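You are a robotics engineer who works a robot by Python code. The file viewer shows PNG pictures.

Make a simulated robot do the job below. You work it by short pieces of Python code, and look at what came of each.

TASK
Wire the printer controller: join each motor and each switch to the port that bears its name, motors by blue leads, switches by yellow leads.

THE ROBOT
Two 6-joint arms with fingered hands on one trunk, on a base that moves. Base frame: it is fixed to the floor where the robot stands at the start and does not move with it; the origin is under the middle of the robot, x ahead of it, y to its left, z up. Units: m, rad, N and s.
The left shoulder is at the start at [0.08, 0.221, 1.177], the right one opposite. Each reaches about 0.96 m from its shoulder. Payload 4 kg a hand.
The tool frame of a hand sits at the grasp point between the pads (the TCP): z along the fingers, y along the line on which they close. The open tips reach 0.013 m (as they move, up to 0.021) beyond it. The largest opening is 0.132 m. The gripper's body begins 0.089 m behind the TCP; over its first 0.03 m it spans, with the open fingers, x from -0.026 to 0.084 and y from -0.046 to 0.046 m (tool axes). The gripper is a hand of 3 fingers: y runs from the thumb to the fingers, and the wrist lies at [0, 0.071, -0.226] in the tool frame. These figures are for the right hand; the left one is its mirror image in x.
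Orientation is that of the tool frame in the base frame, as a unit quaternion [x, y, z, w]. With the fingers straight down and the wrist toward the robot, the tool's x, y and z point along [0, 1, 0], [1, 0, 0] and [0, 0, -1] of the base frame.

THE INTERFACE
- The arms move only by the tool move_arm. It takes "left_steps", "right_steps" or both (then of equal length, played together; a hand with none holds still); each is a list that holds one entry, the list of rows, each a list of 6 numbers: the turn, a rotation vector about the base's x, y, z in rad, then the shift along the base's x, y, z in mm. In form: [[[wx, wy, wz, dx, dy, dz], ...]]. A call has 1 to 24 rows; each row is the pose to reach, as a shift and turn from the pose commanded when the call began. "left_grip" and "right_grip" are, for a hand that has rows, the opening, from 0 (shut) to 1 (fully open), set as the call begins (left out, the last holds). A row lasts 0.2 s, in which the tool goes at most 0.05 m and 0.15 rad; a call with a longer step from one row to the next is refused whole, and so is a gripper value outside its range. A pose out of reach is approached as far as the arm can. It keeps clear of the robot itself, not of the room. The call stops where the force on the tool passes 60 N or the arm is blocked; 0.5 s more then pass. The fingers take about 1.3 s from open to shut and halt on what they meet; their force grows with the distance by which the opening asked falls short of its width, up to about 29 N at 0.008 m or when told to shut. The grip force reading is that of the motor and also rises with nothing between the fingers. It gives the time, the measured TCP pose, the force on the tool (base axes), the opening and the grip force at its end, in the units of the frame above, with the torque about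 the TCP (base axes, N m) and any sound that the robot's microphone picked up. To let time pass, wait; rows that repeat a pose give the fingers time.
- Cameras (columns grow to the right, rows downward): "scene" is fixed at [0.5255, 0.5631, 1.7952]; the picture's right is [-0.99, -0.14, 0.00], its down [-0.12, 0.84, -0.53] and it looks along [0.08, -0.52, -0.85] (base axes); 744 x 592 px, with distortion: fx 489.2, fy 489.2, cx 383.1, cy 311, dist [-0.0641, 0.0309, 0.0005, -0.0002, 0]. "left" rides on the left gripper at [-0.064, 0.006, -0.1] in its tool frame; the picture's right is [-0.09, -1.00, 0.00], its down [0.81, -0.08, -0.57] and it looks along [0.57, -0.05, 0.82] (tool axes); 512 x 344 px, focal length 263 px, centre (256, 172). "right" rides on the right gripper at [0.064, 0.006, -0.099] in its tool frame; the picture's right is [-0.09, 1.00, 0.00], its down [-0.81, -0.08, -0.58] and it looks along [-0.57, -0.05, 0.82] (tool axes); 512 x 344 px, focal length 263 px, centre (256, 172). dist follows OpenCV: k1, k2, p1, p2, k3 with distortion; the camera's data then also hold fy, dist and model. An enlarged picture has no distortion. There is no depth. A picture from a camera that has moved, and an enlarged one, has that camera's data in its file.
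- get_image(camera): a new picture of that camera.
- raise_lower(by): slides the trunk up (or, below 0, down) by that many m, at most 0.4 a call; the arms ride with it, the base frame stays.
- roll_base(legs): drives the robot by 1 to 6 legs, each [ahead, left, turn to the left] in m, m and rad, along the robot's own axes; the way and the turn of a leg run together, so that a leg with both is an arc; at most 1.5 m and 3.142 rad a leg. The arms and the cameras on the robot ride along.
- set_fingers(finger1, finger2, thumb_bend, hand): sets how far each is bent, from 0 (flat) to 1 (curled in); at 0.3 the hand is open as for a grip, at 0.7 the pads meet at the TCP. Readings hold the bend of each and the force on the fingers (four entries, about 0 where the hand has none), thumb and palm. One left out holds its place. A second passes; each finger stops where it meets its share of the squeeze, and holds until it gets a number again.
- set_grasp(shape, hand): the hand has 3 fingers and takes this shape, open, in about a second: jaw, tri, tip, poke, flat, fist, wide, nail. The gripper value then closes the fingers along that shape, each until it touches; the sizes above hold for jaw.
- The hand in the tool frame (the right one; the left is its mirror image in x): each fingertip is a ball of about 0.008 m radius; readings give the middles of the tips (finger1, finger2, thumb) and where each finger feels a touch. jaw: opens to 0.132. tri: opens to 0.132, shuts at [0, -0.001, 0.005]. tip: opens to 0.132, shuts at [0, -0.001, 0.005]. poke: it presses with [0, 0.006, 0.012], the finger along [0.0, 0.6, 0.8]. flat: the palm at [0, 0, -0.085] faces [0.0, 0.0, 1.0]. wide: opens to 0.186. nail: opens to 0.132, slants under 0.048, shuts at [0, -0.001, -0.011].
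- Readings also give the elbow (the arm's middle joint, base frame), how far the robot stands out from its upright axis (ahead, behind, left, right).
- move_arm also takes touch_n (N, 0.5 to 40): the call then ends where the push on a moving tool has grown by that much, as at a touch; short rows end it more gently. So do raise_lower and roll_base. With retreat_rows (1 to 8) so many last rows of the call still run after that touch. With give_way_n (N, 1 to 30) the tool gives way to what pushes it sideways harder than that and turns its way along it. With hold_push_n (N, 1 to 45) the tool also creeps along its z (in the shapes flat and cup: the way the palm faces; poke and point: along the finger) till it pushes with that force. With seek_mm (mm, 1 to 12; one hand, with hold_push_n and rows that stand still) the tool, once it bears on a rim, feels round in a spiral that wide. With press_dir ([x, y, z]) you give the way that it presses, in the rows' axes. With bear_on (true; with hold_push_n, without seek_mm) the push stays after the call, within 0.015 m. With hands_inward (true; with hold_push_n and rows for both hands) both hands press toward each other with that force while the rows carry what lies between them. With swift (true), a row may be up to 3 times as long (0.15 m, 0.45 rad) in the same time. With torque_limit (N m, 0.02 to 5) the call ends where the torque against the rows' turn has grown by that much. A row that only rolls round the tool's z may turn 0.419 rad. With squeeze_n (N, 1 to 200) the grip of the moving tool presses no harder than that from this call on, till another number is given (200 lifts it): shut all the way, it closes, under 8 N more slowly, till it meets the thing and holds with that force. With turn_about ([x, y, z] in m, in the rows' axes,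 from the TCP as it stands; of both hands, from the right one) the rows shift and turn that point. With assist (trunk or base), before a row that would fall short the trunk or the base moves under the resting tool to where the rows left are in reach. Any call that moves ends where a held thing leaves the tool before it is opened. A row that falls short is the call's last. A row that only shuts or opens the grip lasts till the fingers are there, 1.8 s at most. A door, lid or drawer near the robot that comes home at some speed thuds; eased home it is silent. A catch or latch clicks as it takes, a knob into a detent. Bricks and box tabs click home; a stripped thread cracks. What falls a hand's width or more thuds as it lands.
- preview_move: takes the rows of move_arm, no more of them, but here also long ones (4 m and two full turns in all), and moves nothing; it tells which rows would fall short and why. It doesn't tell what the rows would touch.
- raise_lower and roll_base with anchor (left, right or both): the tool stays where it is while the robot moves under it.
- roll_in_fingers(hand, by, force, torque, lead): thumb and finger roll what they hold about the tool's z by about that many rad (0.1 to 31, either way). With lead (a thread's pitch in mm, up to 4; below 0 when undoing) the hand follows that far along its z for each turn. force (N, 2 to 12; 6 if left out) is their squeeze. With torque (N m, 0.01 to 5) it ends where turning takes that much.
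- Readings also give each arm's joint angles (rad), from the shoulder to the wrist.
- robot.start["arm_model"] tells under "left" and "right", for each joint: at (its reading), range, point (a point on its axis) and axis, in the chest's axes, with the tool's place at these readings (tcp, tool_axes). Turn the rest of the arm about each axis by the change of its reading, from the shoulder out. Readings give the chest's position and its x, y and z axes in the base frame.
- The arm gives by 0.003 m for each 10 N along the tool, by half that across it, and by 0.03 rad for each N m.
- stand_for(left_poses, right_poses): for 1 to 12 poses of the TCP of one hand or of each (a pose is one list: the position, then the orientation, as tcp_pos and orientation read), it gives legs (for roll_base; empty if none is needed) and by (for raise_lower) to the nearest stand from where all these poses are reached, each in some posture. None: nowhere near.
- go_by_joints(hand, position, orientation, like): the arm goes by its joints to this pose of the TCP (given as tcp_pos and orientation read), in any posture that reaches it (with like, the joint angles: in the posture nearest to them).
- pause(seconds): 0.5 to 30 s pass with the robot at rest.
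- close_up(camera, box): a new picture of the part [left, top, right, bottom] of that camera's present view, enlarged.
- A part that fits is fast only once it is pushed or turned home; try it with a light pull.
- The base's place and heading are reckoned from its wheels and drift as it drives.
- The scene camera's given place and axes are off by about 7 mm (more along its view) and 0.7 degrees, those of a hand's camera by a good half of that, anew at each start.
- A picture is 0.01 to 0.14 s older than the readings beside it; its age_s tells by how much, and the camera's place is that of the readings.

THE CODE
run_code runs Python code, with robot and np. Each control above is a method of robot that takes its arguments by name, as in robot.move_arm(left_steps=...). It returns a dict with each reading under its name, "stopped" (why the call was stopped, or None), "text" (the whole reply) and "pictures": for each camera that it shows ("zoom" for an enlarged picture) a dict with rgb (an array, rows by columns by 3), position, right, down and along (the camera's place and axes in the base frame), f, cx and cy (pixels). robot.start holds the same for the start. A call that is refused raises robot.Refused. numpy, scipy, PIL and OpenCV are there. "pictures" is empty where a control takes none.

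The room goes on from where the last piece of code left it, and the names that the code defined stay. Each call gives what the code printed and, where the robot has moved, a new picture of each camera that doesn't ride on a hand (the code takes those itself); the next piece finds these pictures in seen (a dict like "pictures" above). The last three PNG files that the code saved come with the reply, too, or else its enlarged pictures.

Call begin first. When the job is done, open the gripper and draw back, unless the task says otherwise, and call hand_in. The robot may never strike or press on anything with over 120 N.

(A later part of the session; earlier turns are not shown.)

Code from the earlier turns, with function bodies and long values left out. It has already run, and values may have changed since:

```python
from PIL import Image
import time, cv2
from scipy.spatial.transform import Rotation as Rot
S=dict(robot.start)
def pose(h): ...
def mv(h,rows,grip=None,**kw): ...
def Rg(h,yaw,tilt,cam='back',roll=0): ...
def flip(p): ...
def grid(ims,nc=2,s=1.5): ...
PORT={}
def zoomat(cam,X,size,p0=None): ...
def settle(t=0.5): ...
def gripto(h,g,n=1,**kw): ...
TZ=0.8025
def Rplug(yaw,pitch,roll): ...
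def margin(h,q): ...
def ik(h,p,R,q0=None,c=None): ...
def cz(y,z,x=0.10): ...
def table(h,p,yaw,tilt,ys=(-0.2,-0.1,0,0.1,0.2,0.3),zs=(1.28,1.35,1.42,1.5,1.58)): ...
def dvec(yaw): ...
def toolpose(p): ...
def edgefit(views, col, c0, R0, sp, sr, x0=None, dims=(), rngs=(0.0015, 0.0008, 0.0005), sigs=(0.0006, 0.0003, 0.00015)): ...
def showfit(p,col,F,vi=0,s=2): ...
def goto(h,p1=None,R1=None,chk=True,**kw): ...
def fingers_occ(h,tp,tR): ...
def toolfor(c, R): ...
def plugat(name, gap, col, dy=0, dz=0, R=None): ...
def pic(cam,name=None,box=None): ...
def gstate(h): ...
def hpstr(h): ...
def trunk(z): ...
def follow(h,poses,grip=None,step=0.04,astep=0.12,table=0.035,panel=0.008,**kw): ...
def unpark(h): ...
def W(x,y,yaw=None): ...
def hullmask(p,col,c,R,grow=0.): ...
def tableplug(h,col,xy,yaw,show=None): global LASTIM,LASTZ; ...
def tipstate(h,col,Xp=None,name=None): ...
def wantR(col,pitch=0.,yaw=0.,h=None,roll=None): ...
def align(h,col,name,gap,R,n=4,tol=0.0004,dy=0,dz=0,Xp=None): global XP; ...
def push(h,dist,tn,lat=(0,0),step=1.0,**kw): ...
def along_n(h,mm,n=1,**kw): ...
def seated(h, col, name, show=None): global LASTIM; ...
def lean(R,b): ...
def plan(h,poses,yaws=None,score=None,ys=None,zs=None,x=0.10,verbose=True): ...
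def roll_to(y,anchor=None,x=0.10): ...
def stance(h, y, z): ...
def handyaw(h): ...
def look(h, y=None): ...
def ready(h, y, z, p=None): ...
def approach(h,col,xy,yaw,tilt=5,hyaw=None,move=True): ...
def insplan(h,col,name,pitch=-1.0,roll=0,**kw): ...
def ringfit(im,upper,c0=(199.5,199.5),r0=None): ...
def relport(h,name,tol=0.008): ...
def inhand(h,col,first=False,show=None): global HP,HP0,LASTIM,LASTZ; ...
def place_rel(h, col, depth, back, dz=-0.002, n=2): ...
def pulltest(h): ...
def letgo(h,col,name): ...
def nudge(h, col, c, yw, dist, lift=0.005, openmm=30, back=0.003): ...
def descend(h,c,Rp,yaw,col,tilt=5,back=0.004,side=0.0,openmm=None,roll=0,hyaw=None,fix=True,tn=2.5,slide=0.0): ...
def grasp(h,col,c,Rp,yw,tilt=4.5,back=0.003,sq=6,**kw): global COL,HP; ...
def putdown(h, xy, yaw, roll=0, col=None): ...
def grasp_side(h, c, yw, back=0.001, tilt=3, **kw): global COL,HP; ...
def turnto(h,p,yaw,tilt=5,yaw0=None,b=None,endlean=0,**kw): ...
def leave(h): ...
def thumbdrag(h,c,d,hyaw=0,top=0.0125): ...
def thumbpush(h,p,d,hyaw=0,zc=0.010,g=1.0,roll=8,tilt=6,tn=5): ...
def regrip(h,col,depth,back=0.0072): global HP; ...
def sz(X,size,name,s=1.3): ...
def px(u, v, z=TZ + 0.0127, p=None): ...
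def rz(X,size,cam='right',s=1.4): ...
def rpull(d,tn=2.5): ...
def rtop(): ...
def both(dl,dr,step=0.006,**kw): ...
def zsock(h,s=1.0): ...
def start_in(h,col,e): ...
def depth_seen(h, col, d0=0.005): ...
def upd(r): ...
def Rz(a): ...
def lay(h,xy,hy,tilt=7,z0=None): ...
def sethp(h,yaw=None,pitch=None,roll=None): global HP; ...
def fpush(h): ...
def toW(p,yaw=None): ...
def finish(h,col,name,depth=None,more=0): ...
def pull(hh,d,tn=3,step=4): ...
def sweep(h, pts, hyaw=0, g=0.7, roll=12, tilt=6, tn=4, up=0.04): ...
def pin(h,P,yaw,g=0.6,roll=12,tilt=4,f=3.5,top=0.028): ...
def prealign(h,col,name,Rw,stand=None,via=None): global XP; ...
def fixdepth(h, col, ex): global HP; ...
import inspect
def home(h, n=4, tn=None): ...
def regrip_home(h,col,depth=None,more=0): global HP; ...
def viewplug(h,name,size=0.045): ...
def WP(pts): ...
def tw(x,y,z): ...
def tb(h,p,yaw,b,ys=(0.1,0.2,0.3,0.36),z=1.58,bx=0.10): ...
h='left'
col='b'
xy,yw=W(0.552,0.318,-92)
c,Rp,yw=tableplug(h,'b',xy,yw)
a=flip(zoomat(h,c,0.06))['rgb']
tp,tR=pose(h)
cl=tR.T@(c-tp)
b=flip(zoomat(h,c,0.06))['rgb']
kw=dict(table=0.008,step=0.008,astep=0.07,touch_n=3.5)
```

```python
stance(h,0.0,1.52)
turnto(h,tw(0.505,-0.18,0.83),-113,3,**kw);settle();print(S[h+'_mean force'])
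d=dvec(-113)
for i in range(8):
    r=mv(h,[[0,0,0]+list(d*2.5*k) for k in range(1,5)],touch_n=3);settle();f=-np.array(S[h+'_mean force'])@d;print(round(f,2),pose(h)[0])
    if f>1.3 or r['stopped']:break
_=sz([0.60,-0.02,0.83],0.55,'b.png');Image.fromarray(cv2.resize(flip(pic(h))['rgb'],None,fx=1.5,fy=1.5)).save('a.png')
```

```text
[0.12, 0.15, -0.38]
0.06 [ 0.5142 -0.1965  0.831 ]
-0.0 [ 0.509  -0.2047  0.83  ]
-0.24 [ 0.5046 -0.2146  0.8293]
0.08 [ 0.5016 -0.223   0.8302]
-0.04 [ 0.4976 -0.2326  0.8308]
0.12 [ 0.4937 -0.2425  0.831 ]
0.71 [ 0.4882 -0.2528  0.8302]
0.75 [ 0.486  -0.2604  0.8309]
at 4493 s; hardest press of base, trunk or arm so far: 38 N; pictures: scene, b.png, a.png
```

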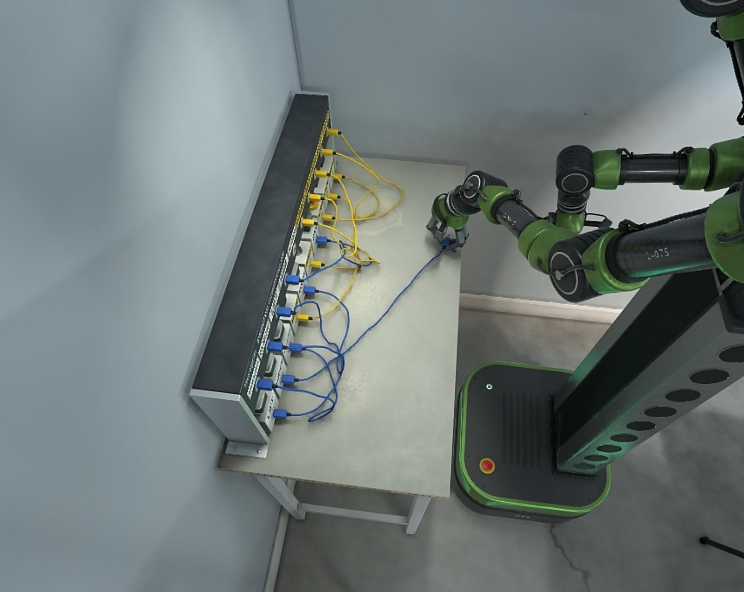

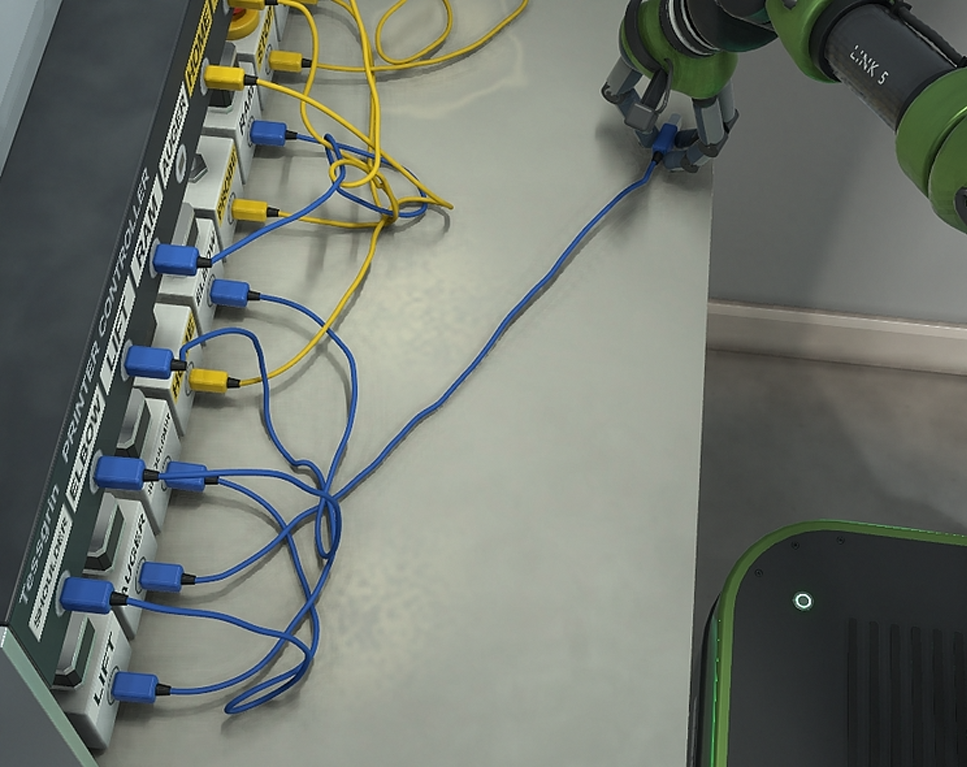

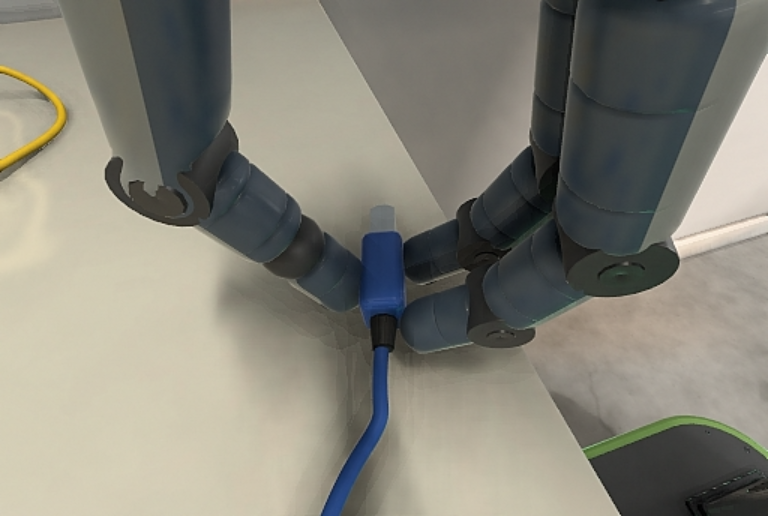

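```python
turnto(h,tw(0.515,-0.20,0.835),-95,3,**kw);settle()
tp,tR=pose(h);gripto(h,0.0,squeeze_n=6)
r=mv(h,[[0,0,0,0,0,-2.5*k] for k in range(1,5)]);settle();r=mv(h,[[0,0,0,0,0,-1.*k] for k in range(1,15)],touch_n=2.5);settle();print(r['stopped'],pose(h)[0][2]-TZ)
mv(h,[[0,0,0,0,0,0.7]]);gripto(h,20/132);settle();gripto(h,34/132);settle()
tp,tR=pose(h);goto(h,np.r_[tp[:2],0.857],Rg(h,-95,5),step=0.008,quiet=True);gripto(h,0.4);settle()
c,Rp,yw=tableplug(h,'b',tp[:2],-95)
Image.fromarray(grid([cv2.resize(flip(pic(h))['rgb'],None,fx=1.5,fy=1.5),LASTIM],2,1)).save('a.png')
```

```text
stopped in row 13 (left hand): the force on the tool changed by as much as was asked; the commanded pose now lies on the row's line, as far along as the tool got 0.011900000000000022
table fit q 0.47 out 0.008 [ 0.5373 -0.2162  0.8087] yaw,pitch(down),roll [-80.5   1.2   3.9]
at 4510 s; hardest press of base, trunk or arm so far: 38 N; pictures: scene, a.png
```

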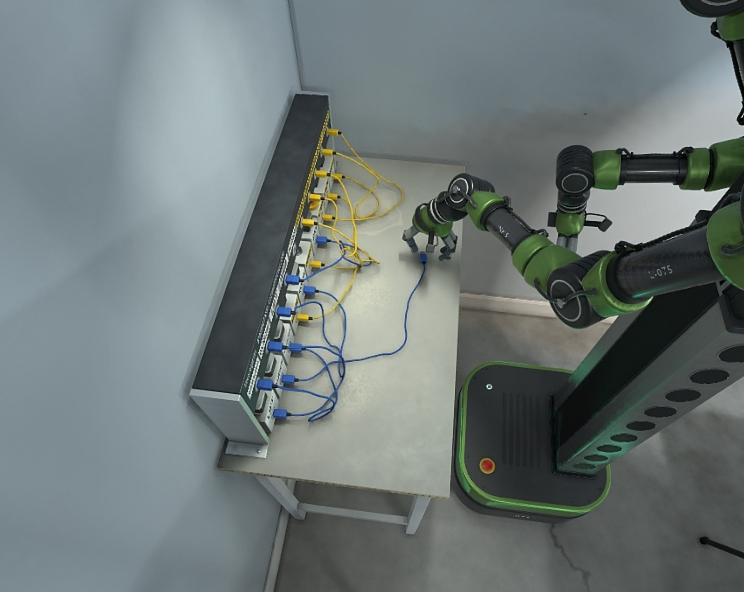

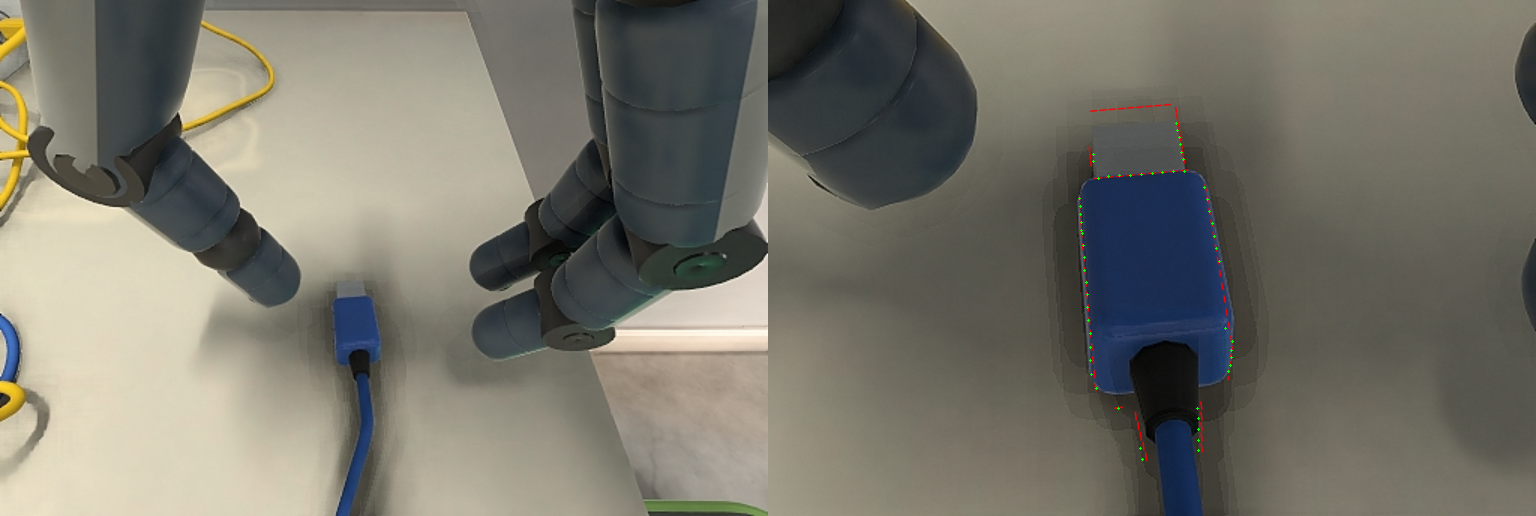

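```python
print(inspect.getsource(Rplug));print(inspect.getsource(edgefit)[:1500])
follow(h,[(np.r_[c[:2],0.853]-0.003*dvec(yw),Rg(h,yw,5))],table=0.02,panel=0.003);settle()
def pitchfit(h,c,yw,show=True):
    global LASTIM
    p0=pic(h);tp,tR=toolpose(p0);occ=fingers_occ(h,tp,tR);zz=flip(zoomat(h,np.r_[c[:2],TZ+.008]+dvec(yw)*.003,0.066,p0));Fs=[]
    for pd in (0,4,8,12,16,20):
        a=np.radians(pd);zc=max(0.00635*np.cos(a)+0.0125*np.sin(a),0.004*np.cos(a)+0.026*np.sin(a))
        for df in (-0.002,0,0.002):
            F=edgefit([(zz,occ)],'b',np.r_[c[:2],TZ+zc]+df*dvec(yw),Rplug(np.radians(yw),-a,0),(.002,.002,.0006),(.1,.04,.08));F['pd']=pd;Fs.append(F)
    Fs.sort(key=lambda F:-F['tot'])
    for F in Fs[:5]:print(F['pd'],'q %.2f tot %.1f'%(F['q'],F['tot']),F['c'],np.degrees(Rot.from_matrix(F['R']).as_euler('ZYX')).round(1))
    LASTIM=showfit(zz,'b',Fs[0],s=1.5);return Fs[0]
F=pitchfit(h,c,yw)
Image.fromarray(np.hstack([LASTIM,sz([0.53,-0.2,0.81],0.09,None,1.0)[:516]])).save('a.png')
```

```text
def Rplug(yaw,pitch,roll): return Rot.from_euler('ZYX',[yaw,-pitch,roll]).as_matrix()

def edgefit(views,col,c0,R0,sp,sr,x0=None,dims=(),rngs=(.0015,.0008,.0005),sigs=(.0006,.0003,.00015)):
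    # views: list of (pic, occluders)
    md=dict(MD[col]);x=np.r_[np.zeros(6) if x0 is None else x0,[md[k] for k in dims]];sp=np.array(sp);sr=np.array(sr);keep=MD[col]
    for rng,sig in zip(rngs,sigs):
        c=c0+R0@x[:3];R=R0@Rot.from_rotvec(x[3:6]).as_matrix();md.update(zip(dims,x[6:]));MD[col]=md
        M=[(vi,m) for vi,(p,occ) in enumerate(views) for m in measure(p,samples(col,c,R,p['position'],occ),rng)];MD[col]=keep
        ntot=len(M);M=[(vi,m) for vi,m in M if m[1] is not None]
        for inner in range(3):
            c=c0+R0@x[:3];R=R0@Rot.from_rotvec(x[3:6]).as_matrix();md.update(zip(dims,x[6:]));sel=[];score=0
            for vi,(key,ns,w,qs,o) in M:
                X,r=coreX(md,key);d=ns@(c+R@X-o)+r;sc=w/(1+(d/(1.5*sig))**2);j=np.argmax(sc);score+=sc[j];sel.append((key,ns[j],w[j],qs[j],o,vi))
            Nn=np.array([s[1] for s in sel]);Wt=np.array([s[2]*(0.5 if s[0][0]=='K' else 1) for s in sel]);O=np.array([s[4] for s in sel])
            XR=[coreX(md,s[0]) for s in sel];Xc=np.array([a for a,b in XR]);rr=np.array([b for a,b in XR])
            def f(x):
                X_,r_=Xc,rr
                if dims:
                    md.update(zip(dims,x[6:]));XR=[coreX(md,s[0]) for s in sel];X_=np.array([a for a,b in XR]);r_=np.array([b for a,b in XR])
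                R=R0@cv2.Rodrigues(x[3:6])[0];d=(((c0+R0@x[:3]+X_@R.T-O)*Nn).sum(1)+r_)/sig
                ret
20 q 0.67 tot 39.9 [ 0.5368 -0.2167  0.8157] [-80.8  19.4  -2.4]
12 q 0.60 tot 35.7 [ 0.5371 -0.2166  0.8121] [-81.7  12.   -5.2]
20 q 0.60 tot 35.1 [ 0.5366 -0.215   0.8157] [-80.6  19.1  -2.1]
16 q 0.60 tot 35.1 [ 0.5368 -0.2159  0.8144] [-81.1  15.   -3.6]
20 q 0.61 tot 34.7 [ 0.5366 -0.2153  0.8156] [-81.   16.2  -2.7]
at 4511 s; hardest press of base, trunk or arm so far: 38 N; pictures: scene, a.png
```

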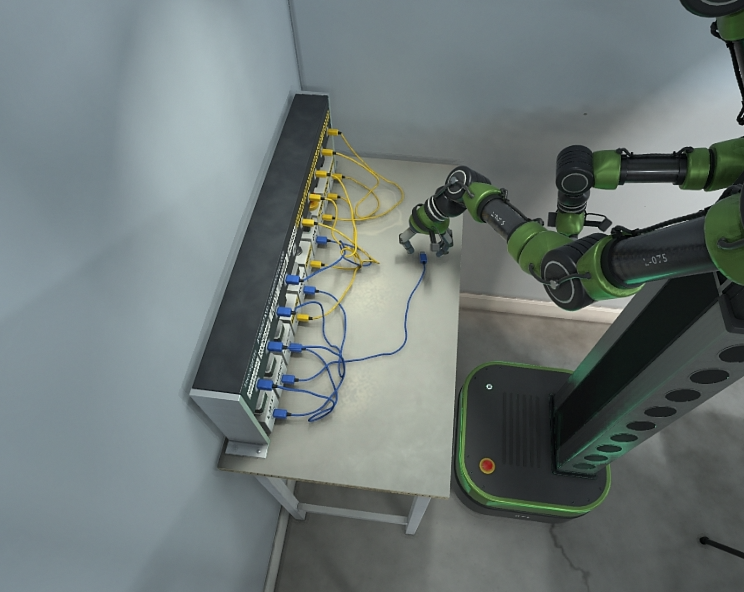

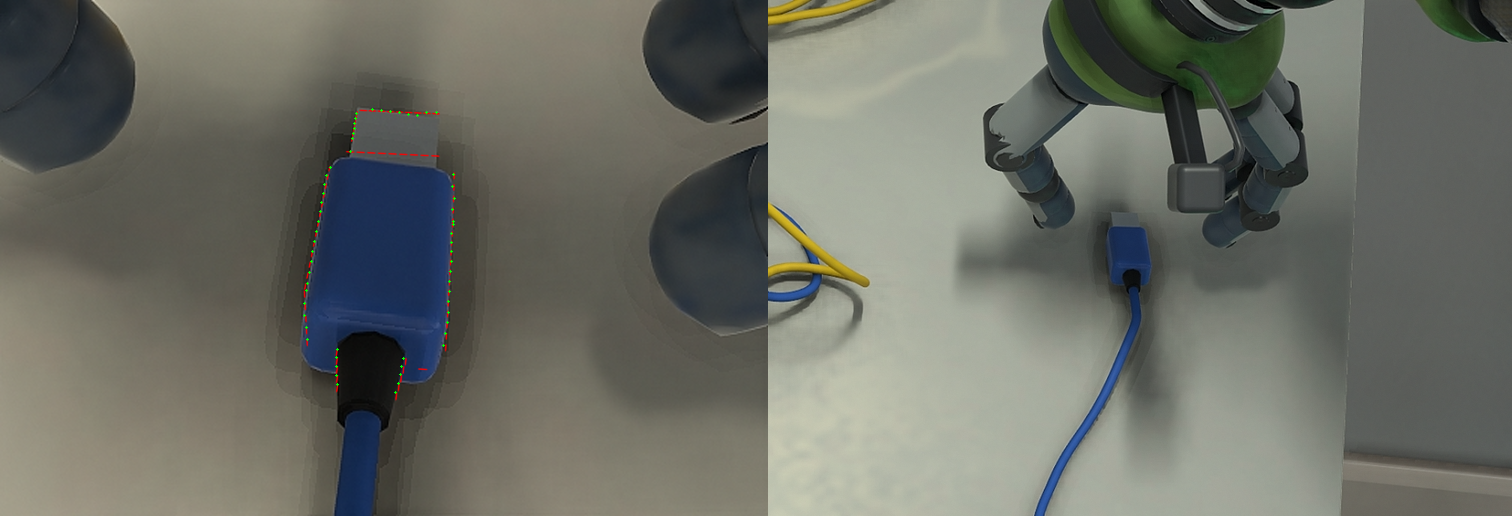

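```python
p0=pic(h);tp,tR=toolpose(p0);v1=(flip(zoomat(h,np.r_[c[:2],TZ+.008]+dvec(yw)*.003,0.066,p0)),fingers_occ(h,tp,tR))
follow(h,[(np.r_[c[:2],0.89],Rg(h,yw,5))],table=0.02,grip=0.8)
turnto(h,np.r_[c[:2]+[-0.015,0],0.87],yw+70,15);settle()
p0=pic(h);tp,tR=toolpose(p0);v2=(flip(zoomat(h,np.r_[c[:2],TZ+.008],0.07,p0)),fingers_occ(h,tp,tR))
Fs=[]
for pd in (4,8,12,16,20):
    a=np.radians(pd);zc=max(0.00635*np.cos(a)+0.0125*np.sin(a),0.004*np.cos(a)+0.026*np.sin(a))
    for df in (-0.002,0,0.002):
        F=edgefit([v1,v2],'b',np.r_[c[:2],TZ+zc]+df*dvec(yw),Rplug(np.radians(yw),-a,0),(.002,.002,.001),(.1,.06,.08));F['pd']=pd;Fs.append(F)
Fs.sort(key=lambda F:-F['tot'])
for F in Fs[:5]:print(F['pd'],'q %.2f tot %.1f'%(F['q'],F['tot']),F['c'],np.degrees(Rot.from_matrix(F['R']).as_euler('ZYX')).round(1))
F=Fs[0];Image.fromarray(np.hstack([showfit(v1[0],'b',F,s=1.5),showfit(v2[0],'b',F,s=1.5)])).save('a.png')
```

```text
12 q 0.60 tot 35.4 [ 0.5374 -0.2186  0.8111] [-81.3  13.2  -6.3]
8 q 0.60 tot 34.2 [ 0.5374 -0.2186  0.8111] [-81.4  13.1  -6.3]
12 q 0.54 tot 31.8 [ 0.5373 -0.2176  0.8111] [-81.7  12.   -5.3]
8 q 0.54 tot 31.3 [ 0.5373 -0.2175  0.8109] [-81.9  11.3  -5.1]
4 q 0.57 tot 30.2 [ 0.5375 -0.2188  0.8108] [-81.7  11.9  -5.6]
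at 4516 s; hardest press of base, trunk or arm so far: 38 N; pictures: scene, a.png
```

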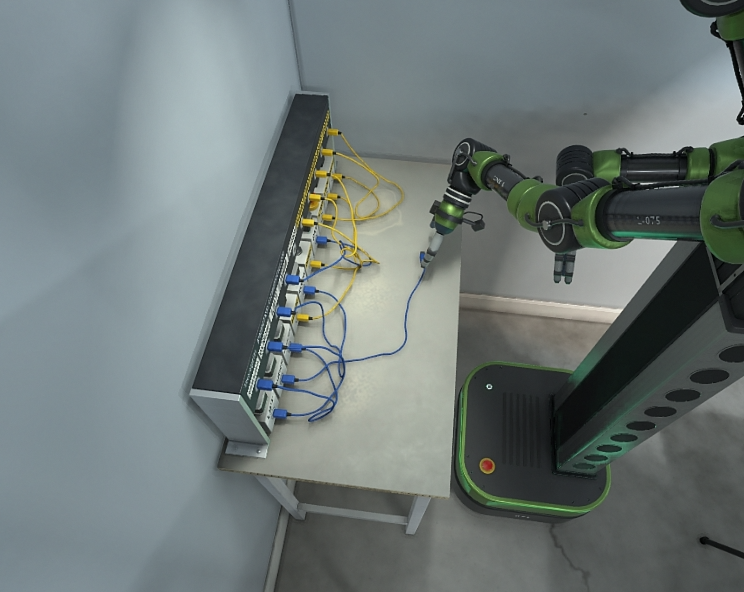

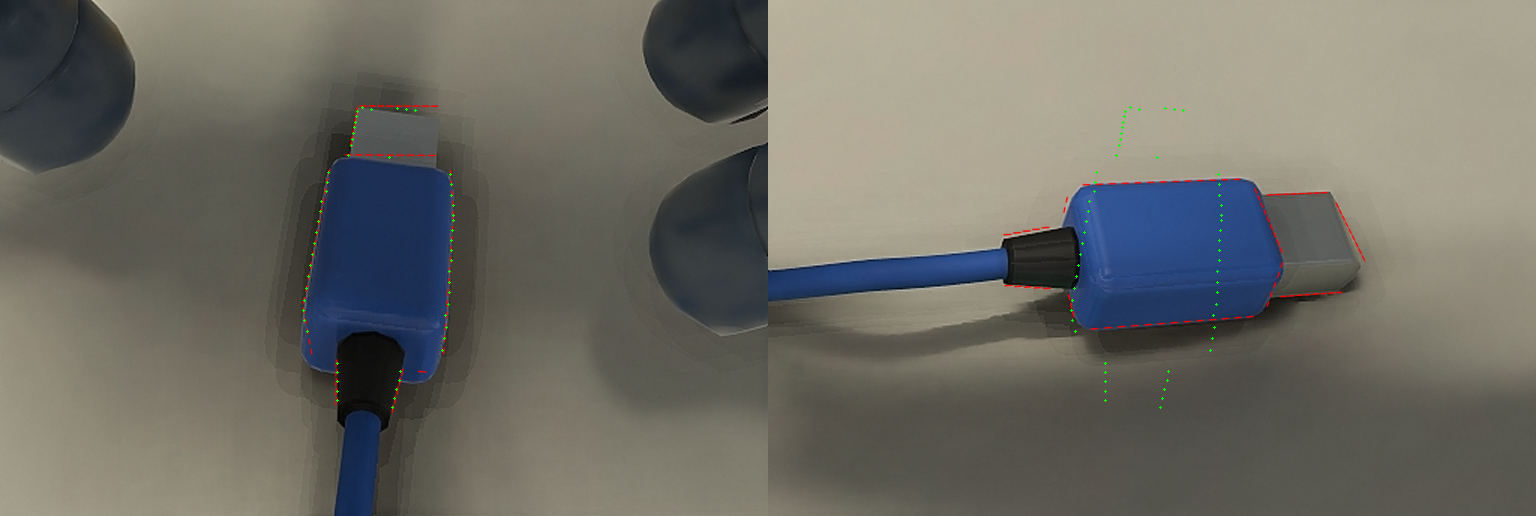

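```python
c=F['c'].copy();yw=-81.3
turnto(h,np.r_[c[:2],0.885],yw,5);gripto(h,26/132)
follow(h,[(np.r_[c[:2],0.86],Rg(h,yw,-7))],table=0.02)
descend(h,c,None,yw,'b',tilt=-7,back=0.002,openmm=26)
a=flip(zoomat(h,c,0.06))
gripto(h,0.0,squeeze_n=6);settle()
tp,tR=pose(h);cl=tR.T@(c-tp);cl[1]=0;COL='b'
HP=(cl,tR.T@Rplug(np.radians(handyaw(h)),np.radians(-12.5),0));print(hpstr(h))
mv(h,[[0,0,0,0,0,3*k] for k in range(1,7)]);settle();gstate(h)
inhand(h,'b',first=True)
Image.fromarray(grid([cv2.resize(a['rgb'],None,fx=1.5,fy=1.5),LASTIM],2,1)).save('a.png')
```

```text
Traceback (most recent call last):
  File "code410", line 4, in <module>
    descend(h,c,None,yw,'b',tilt=-7,back=0.002,openmm=26)
    ~~~~~~~^^^^^^^^^^^^^^^^^^^^^^^^^^^^^^^^^^^^^^^^^^^^^^
  File "code89", line 10, in descend
    low=tgt.copy();low[2]=TZ+0.014;vet(h,[(low,R)],table=-1,panel=0.001)
                                   ~~~^^^^^^^^^^^^^^^^^^^^^^^^^^^^^^^^^^
  File "code61", line 23, in vet
    if e>0.003 or np.abs(q1-q).max()>0.7: raise RuntimeError('unreachable %s %s e=%.4f q=%s'%(h,p.round(3),e,q1.round(2)))
                                          ^^^^^^^^^^^^^^^^^^^^^^^^^^^^^^^^^^^^^^^^^^^^^^^^^^^^^^^^^^^^^^^^^^^^^^^^^^^^^^^^
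RuntimeError: unreachable left [ 0.537 -0.217  0.816] e=0.0099 q=[-1.04  0.85  0.    0.03 -0.91 -0.9  -1.39]
at 4523 s; hardest press of base, trunk or arm so far: 38 N; pictures: scene
```

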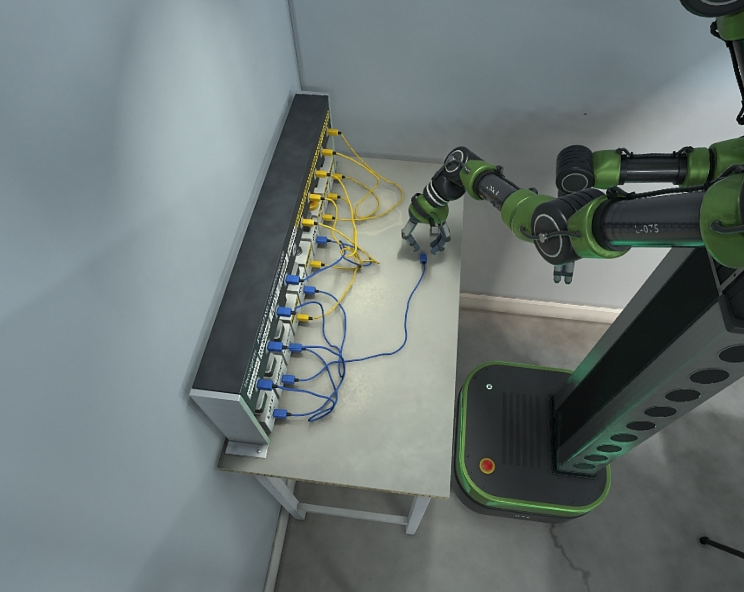

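```python
table(h,np.r_[c[:2],0.815],yw,-7,ys=(0,),zs=(1.36,1.40,1.44,1.48))
stance(h,S['robot x, y, heading'][1],1.42)
descend(h,c,None,yw,'b',tilt=-7,back=0.002,openmm=26)
a=flip(zoomat(h,c,0.06))
gripto(h,0.0,squeeze_n=6);settle()
tp,tR=pose(h);cl=tR.T@(c-tp);cl[1]=0;COL='b'
HP=(cl,tR.T@Rplug(np.radians(handyaw(h)),np.radians(-12.5),0));print(hpstr(h))
mv(h,[[0,0,0,0,0,3*k] for k in range(1,7)]);settle();gstate(h)
inhand(h,'b',first=True)
Image.fromarray(grid([cv2.resize(a['rgb'],None,fx=1.5,fy=1.5),LASTIM],2,1)).save('a.png')
```

```text
left [ 0.537 -0.219  0.815] -81.3 -7   y: (0,)
1.36  0.55
1.4  0.64
1.44  0.50
1.48  0.20
down: err [ 0.1 -2.5] z-TZ 14.6 F [-0.21, -0.1, 0.17] [0.1, 0.0, 0.1, 0.1, 0.1, 0.1] touched
in hand: fwd,left,up [ 5.2  0.  -5.3] yaw 0.0 pitch(down) 5.6 roll 0.0
t 4541.1 w 0.0131 ff [2.7, 2.9, 0.1, 0.1, 5.7, 0.0] tips [[-0.0126, 0.0142, 0.005], [0.0121, 0.0141, 0.0045], [-0.0004, -0.0162, 0.0034]] touch [[-0.0109, 0.0074, 0.0047], [0.0102, 0.0076, 0.0042], [-0.0008, -0.0095, 0.0043]]
q 0.70 out 0.024 in hand: fwd,left,up [ 0.7  0.4 -4.5] yaw 1.9 pitch(down) 5.3 roll 7.8
at 4541 s; hardest press of base, trunk or arm so far: 38 N; pictures: scene, a.png
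```

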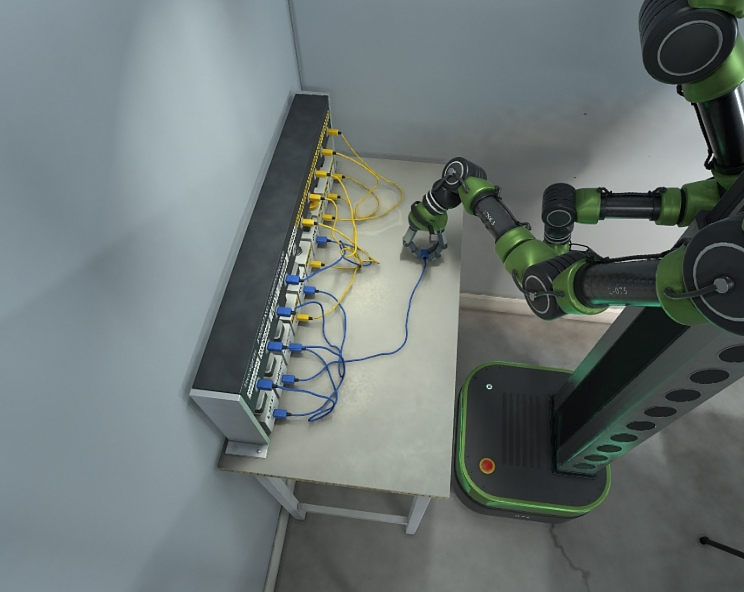

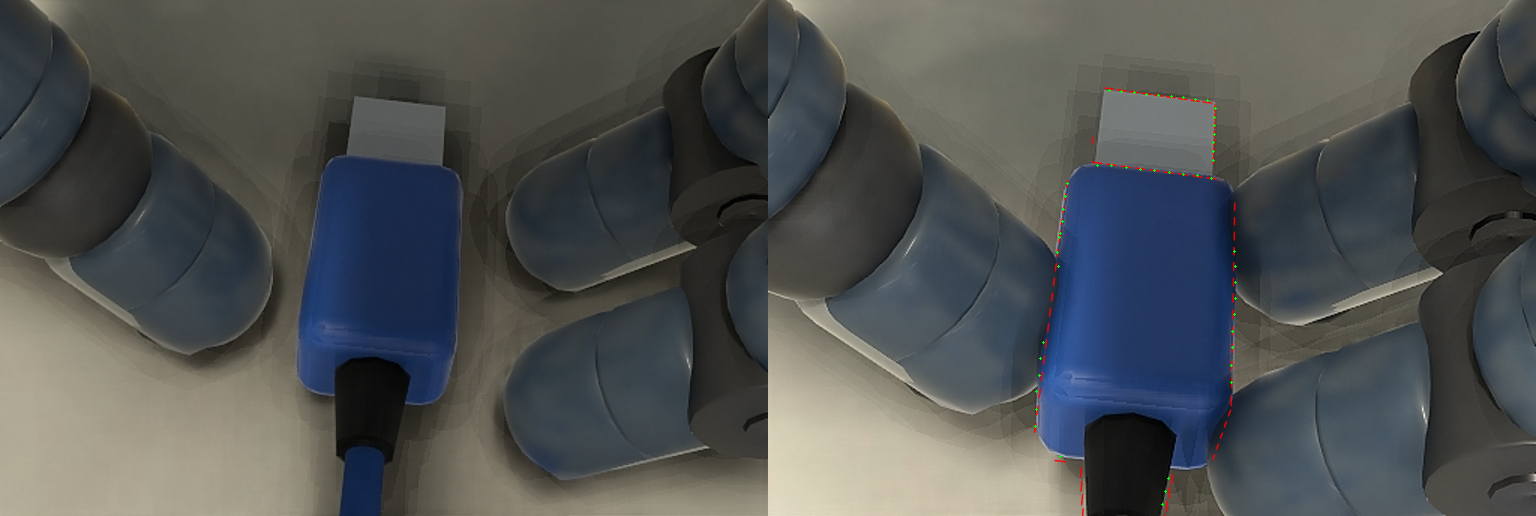

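```python
gripto(h,0.0,squeeze_n=9);settle();gstate(h)
print(pose(h)[0],S['robot x, y, heading'],S['chest position'])
r=turnto(h,tw(0.55,-0.17,0.90),-60,-3,touch_n=3.5,table=0.005);settle();print(r['stopped'],S[h+'_mean force'])
inhand(h,col,show='a.png')
```

```text
t 4542.2 w 0.0131 ff [4.2, 4.2, 0.1, 0.1, 8.1, 0.1] tips [[-0.0116, 0.0141, 0.0057], [0.0114, 0.013, 0.0045], [-0.0004, -0.0162, 0.0034]] touch [[-0.0107, 0.0075, 0.0052], [0.011, 0.0064, 0.0051], [-0.0003, -0.0089, 0.0038]]
[ 0.5368 -0.2163  0.834 ] [0.1187, -0.0009, -0.008] [0.1151, -0.001, 1.4238]
None [-0.11, 0.32, -0.24]
q 0.68 out 0.001 in hand: fwd,left,up [ 0.7  0.4 -4.6] yaw 2.3 pitch(down) 5.4 roll 8.1
at 4546 s; hardest press of base, trunk or arm so far: 38 N; pictures: scene, a.png
```

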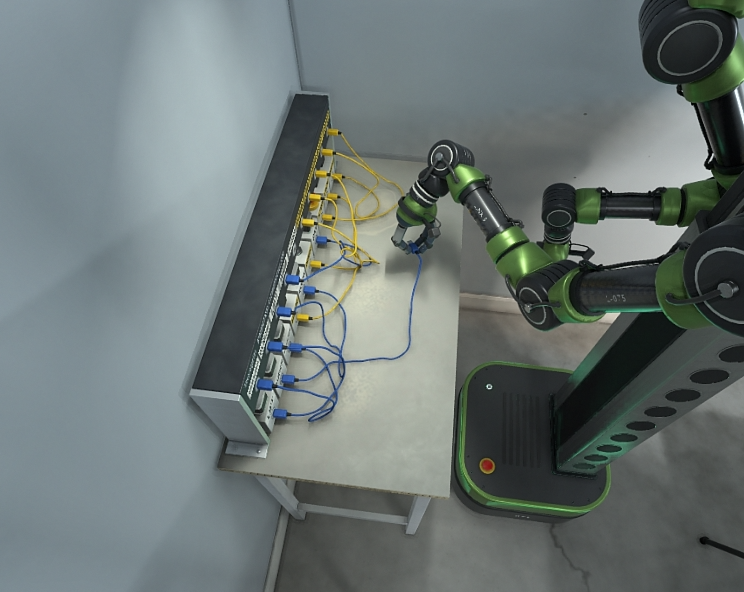

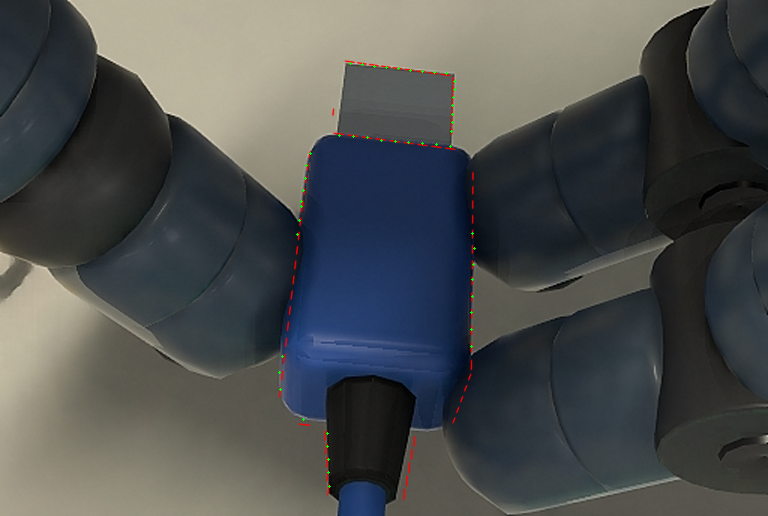

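```python
r=turnto(h,tw(0.56,-0.11,0.94),-20,0,touch_n=3.5);settle();print(r['stopped'],S[h+'_mean force'])
stance(h,-0.21,1.52);print(S['robot x, y, heading'],S['chest position'],S[h+'_mean force'])
r=turnto(h,tw(0.63,-0.07,1.0),0,0,touch_n=3.5);settle();print(r['stopped'],S[h+'_mean force'])
inhand(h,col,show='a.png')
print(PORT['uAUGER'])
```

```text
Traceback (most recent call last):
  File "code414", line 1, in <module>
    r=turnto(h,tw(0.56,-0.11,0.94),-20,0,touch_n=3.5);settle();print(r['stopped'],S[h+'_mean force'])
  File "code94", line 13, in turnto
    raise err
  File "code94", line 9, in turnto
    _,mm,_=vet(h,densify(p0,R0,ps,0.04,0.12),table=kw.get('table',.035),panel=kw.get('panel',.008))
           ~~~^^^^^^^^^^^^^^^^^^^^^^^^^^^^^^^^^^^^^^^^^^^^^^^^^^^^^^^^^^^^^^^^^^^^^^^^^^^^^^^^^^^^^
  File "code61", line 23, in vet
    if e>0.003 or np.abs(q1-q).max()>0.7: raise RuntimeError('unreachable %s %s e=%.4f q=%s'%(h,p.round(3),e,q1.round(2)))
                                          ^^^^^^^^^^^^^^^^^^^^^^^^^^^^^^^^^^^^^^^^^^^^^^^^^^^^^^^^^^^^^^^^^^^^^^^^^^^^^^^^
RuntimeError: unreachable left [ 0.572 -0.122  0.937] e=0.0046 q=[-0.93  0.38  0.    1.49 -0.85 -2.01 -1.29]
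at 4546 s; hardest press of base, trunk or arm so far: 38 N; pictures: none, as the robot has not moved
```

```python
stance(h,-0.21,1.50);print(S['robot x, y, heading'],S['chest position'],S[h+'_mean force'],S[h+'_joint angles'])
r=turnto(h,tw(0.57,-0.11,0.95),-20,0,touch_n=3.5);settle();print(r['stopped'],S[h+'_mean force'])
r=turnto(h,tw(0.64,-0.07,1.0),0,0,touch_n=3.5);settle();print(r['stopped'],S[h+'_mean force'])
inhand(h,col,show='a.png')
print(PORT['uAUGER'])
```

```text
[0.1113, -0.2085, 0.006] [0.111, -0.2066, 1.4977] [-0.04, 0.42, 0.47] [-0.639, 0.03, 0.0, 1.665, -0.658, -1.442, -2.0]
None [0.32, -0.02, 0.13]
Traceback (most recent call last):
  File "code415", line 3, in <module>
    r=turnto(h,tw(0.64,-0.07,1.0),0,0,touch_n=3.5);settle();print(r['stopped'],S[h+'_mean force'])
  File "code94", line 13, in turnto
    raise err
  File "code94", line 9, in turnto
    _,mm,_=vet(h,densify(p0,R0,ps,0.04,0.12),table=kw.get('table',.035),panel=kw.get('panel',.008))
           ~~~^^^^^^^^^^^^^^^^^^^^^^^^^^^^^^^^^^^^^^^^^^^^^^^^^^^^^^^^^^^^^^^^^^^^^^^^^^^^^^^^^^^^^
  File "code61", line 23, in vet
    if e>0.003 or np.abs(q1-q).max()>0.7: raise RuntimeError('unreachable %s %s e=%.4f q=%s'%(h,p.round(3),e,q1.round(2)))
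                                          ^^^^^^^^^^^^^^^^^^^^^^^^^^^^^^^^^^^^^^^^^^^^^^^^^^^^^^^^^^^^^^^^^^^^^^^^^^^^^^^^
RuntimeError: unreachable left [ 0.653 -0.078  1.   ] e=0.0070 q=[-0.34  0.33  0.    1.56 -0.74 -2.01 -1.52]
at 4558 s; hardest press of base, trunk or arm so far: 38 N; pictures: scene
```

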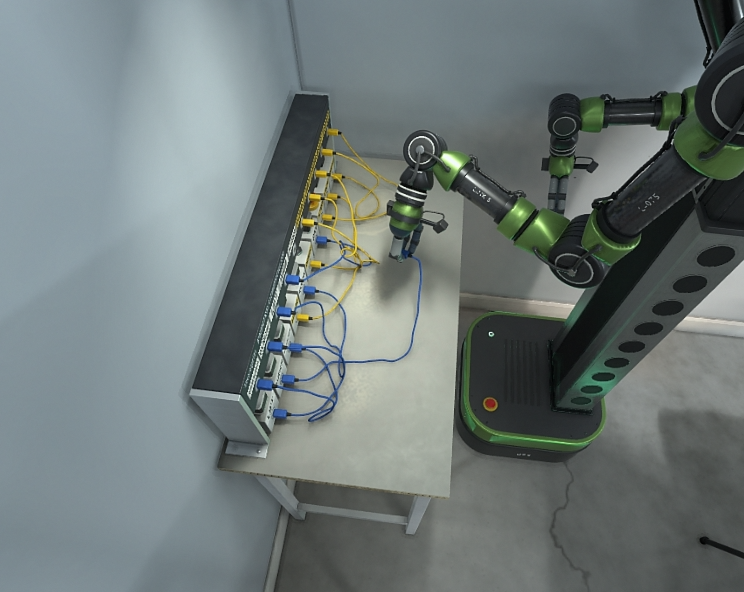

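```python
name='uAUGER'
Rw,y,z=insplan(h,col,name,pitch=1.2,roll=0);print(y,z)
print(S['chest position'],S[h+'_joint angles'])
for zc in (1.50,1.54,1.58,1.62):
    out=[]
    for g,dz in((0.13,0.015),(0.09,0.01),(0.045,0.003),(0.012,0),(-0.008,0)):
        p1,R1=toolfor(*plugat(name,g,col,dz=dz,R=Rw))
        q,e=ik(h,p1,R1,np.array(S[h+'_joint angles']),cz(-0.2066,zc,0.111));out.append((round(margin(h,q),2),round(e,4)))
    print(zc,out)
p1,R1=toolfor(*plugat(name,0.012,col,R=Rw));print(p1,R1.round(2))
```

```text
stance y -0.21 z 1.58 margin 0.33 [-0.21  0.72  0.    0.63 -0.58 -1.4  -1.22]
{'e': np.float64(0.0), 'm': np.float64(0.33), 'wrist': np.float64(0.0012), 'wz': np.float64(1.214), 'palm': np.float64(0.0066), 'q': array([-0.21,  0.72,  0.  ,  0.63, -0.58, -1.39, -1.22])}
-0.2085 1.5800000000000003
[0.1112, -0.2065, 1.4978] [-0.506, 0.11, 0.0, 1.712, -0.728, -1.854, -1.623]
1.5 [(np.float64(0.09), np.float64(0.0)), (np.float64(0.15), np.float64(0.0)), (np.float64(0.23), np.float64(0.0)), (np.float64(0.3), np.float64(0.0001)), (np.float64(0.34), np.float64(0.0))]
1.54 [(np.float64(0.18), np.float64(0.0)), (np.float64(0.24), np.float64(0.0)), (np.float64(0.32), np.float64(0.0)), (np.float64(0.4), np.float64(0.0002)), (np.float64(0.44), np.float64(0.0))]
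1.58 [(np.float64(0.28), np.float64(0.0)), (np.float64(0.34), np.float64(0.0)), (np.float64(0.43), np.float64(0.0001)), (np.float64(0.51), np.float64(0.0)), (np.float64(0.43), np.float64(0.0))]
1.62 [(np.float64(0.37), np.float64(0.0)), (np.float64(0.44), np.float64(0.0)), (np.float64(0.54), np.float64(0.0)), (np.float64(0.36), np.float64(0.0001)), (np.float64(0.07), np.float64(0.0))]
[ 0.774  -0.0763  0.9825] [[ 0.99 -0.03  0.12]
 [-0.01 -0.99 -0.14]
 [ 0.12  0.14 -0.98]]
at 4558 s; hardest press of base, trunk or arm so far: 38 N; pictures: none, as the robot has not moved
```

```python
stance(h,-0.21,1.56)
p1,R1=toolfor(*plugat(name,0.13,col,dz=0.015,R=Rw));r=follow(h,[(p1,R1)],touch_n=3.5);settle();print(r['stopped'],S[h+'_mean force'])
p1,R1=toolfor(*plugat(name,0.07,col,dz=0.008,R=Rw));r=follow(h,[(p1,R1)],touch_n=3.5,panel=0.003);settle();print(r['stopped'],S[h+'_mean force'])
inhand(h,col,show='a.png')
Image.fromarray(pic(h)['rgb']).resize((1024,688),Image.BICUBIC).save('b.png')
print(relport(h,name),PORT[name])
```

```text
None [0.12, -0.17, -0.7]
None [-0.39, -0.22, -0.15]
q 0.64 out 0.070 in hand: fwd,left,up [ 0.7  1.2 -4.5] yaw 2.1 pitch(down) 6.2 roll 8.9
[ 0.8145 -0.0721  0.9798] [ 0.8142 -0.0758  0.9786]
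at 4569 s; hardest press of base, trunk or arm so far: 38 N; pictures: scene, a.png, b.png
```

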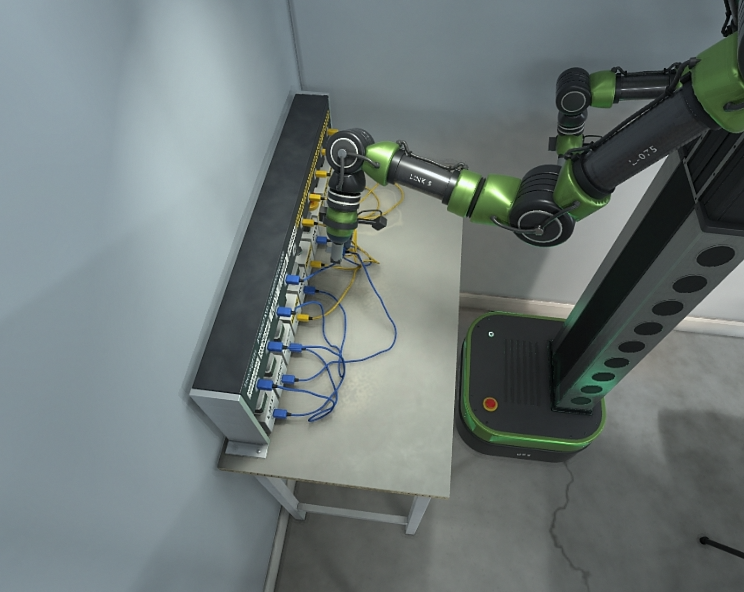

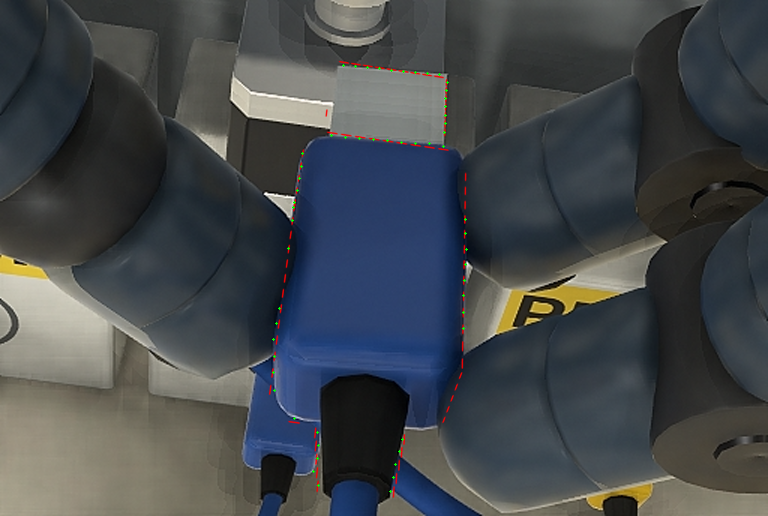

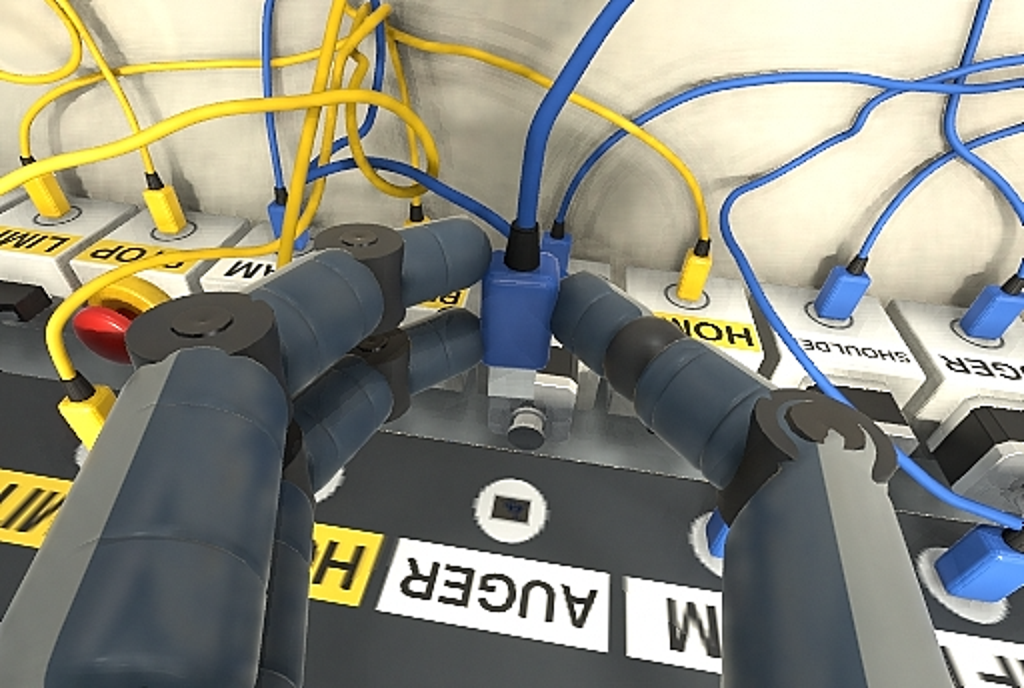

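```python
PORT[name]=np.array([0.8145,-0.0721,0.9798]);XP=PORT[name].copy()
p1,R1=toolfor(*plugat(name,0.04,col,dz=0.002,R=Rw));r=follow(h,[(p1,R1)],touch_n=3,panel=0.003);settle();print(r['stopped'],S[h+'_mean force'],S[h+'_finger forces'])
inhand(h,col);X=relport(h,name);print(X)
if X is not None: PORT[name]=X.copy()
p1,R1=toolfor(*plugat(name,0.018,col,R=Rw));r=follow(h,[(p1,R1)],touch_n=3,panel=0.003);settle();print(r['stopped'],S[h+'_mean force'],S[h+'_finger forces'])
inhand(h,col,show='a.png');e=align(h,col,name,0.011,Rw,n=2,tol=0.0006,Xp=PORT[name].copy())
Image.fromarray(pic(h)['rgb']).resize((1024,688),Image.BICUBIC).save('b.png')
Image.fromarray(zsock(h,1.4)).save('c.png')
```

```text
None [0.15, -0.36, -0.38] [4.4, 4.6, 0.1, 0.1, 9.1, 0.0]
q 0.68 out 0.036 in hand: fwd,left,up [ 0.7  0.9 -4.7] yaw 2.5 pitch(down) 5.5 roll 6.4
[ 0.8137 -0.0724  0.9789]
None [-0.33, 0.4, -0.06] [4.8, 4.5, 0.1, 0.0, 9.3, 0.0]
q 0.72 out 0.007 in hand: fwd,left,up [ 1.4  0.8 -5.3] yaw 0.8 pitch(down) 6.0 roll 3.8
  seen [-0.3 -0.9  1.4] tip rel [-16.8  -0.4   0.4] ypr [-1.5 -0.9 -2.6]
  seen [0.5 0.1 1.4] tip rel [-10.1  -0.9   0.6] ypr [-0.1 -1.4 -0. ]
  seen [ 0.9 -0.7  0.1] tip rel [-10.8   0.3  -0. ] ypr [-0.2 -1.4 -0. ]
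at 4576 s; hardest press of base, trunk or arm so far: 38 N; pictures: scene, a.png, b.png, c.png
```

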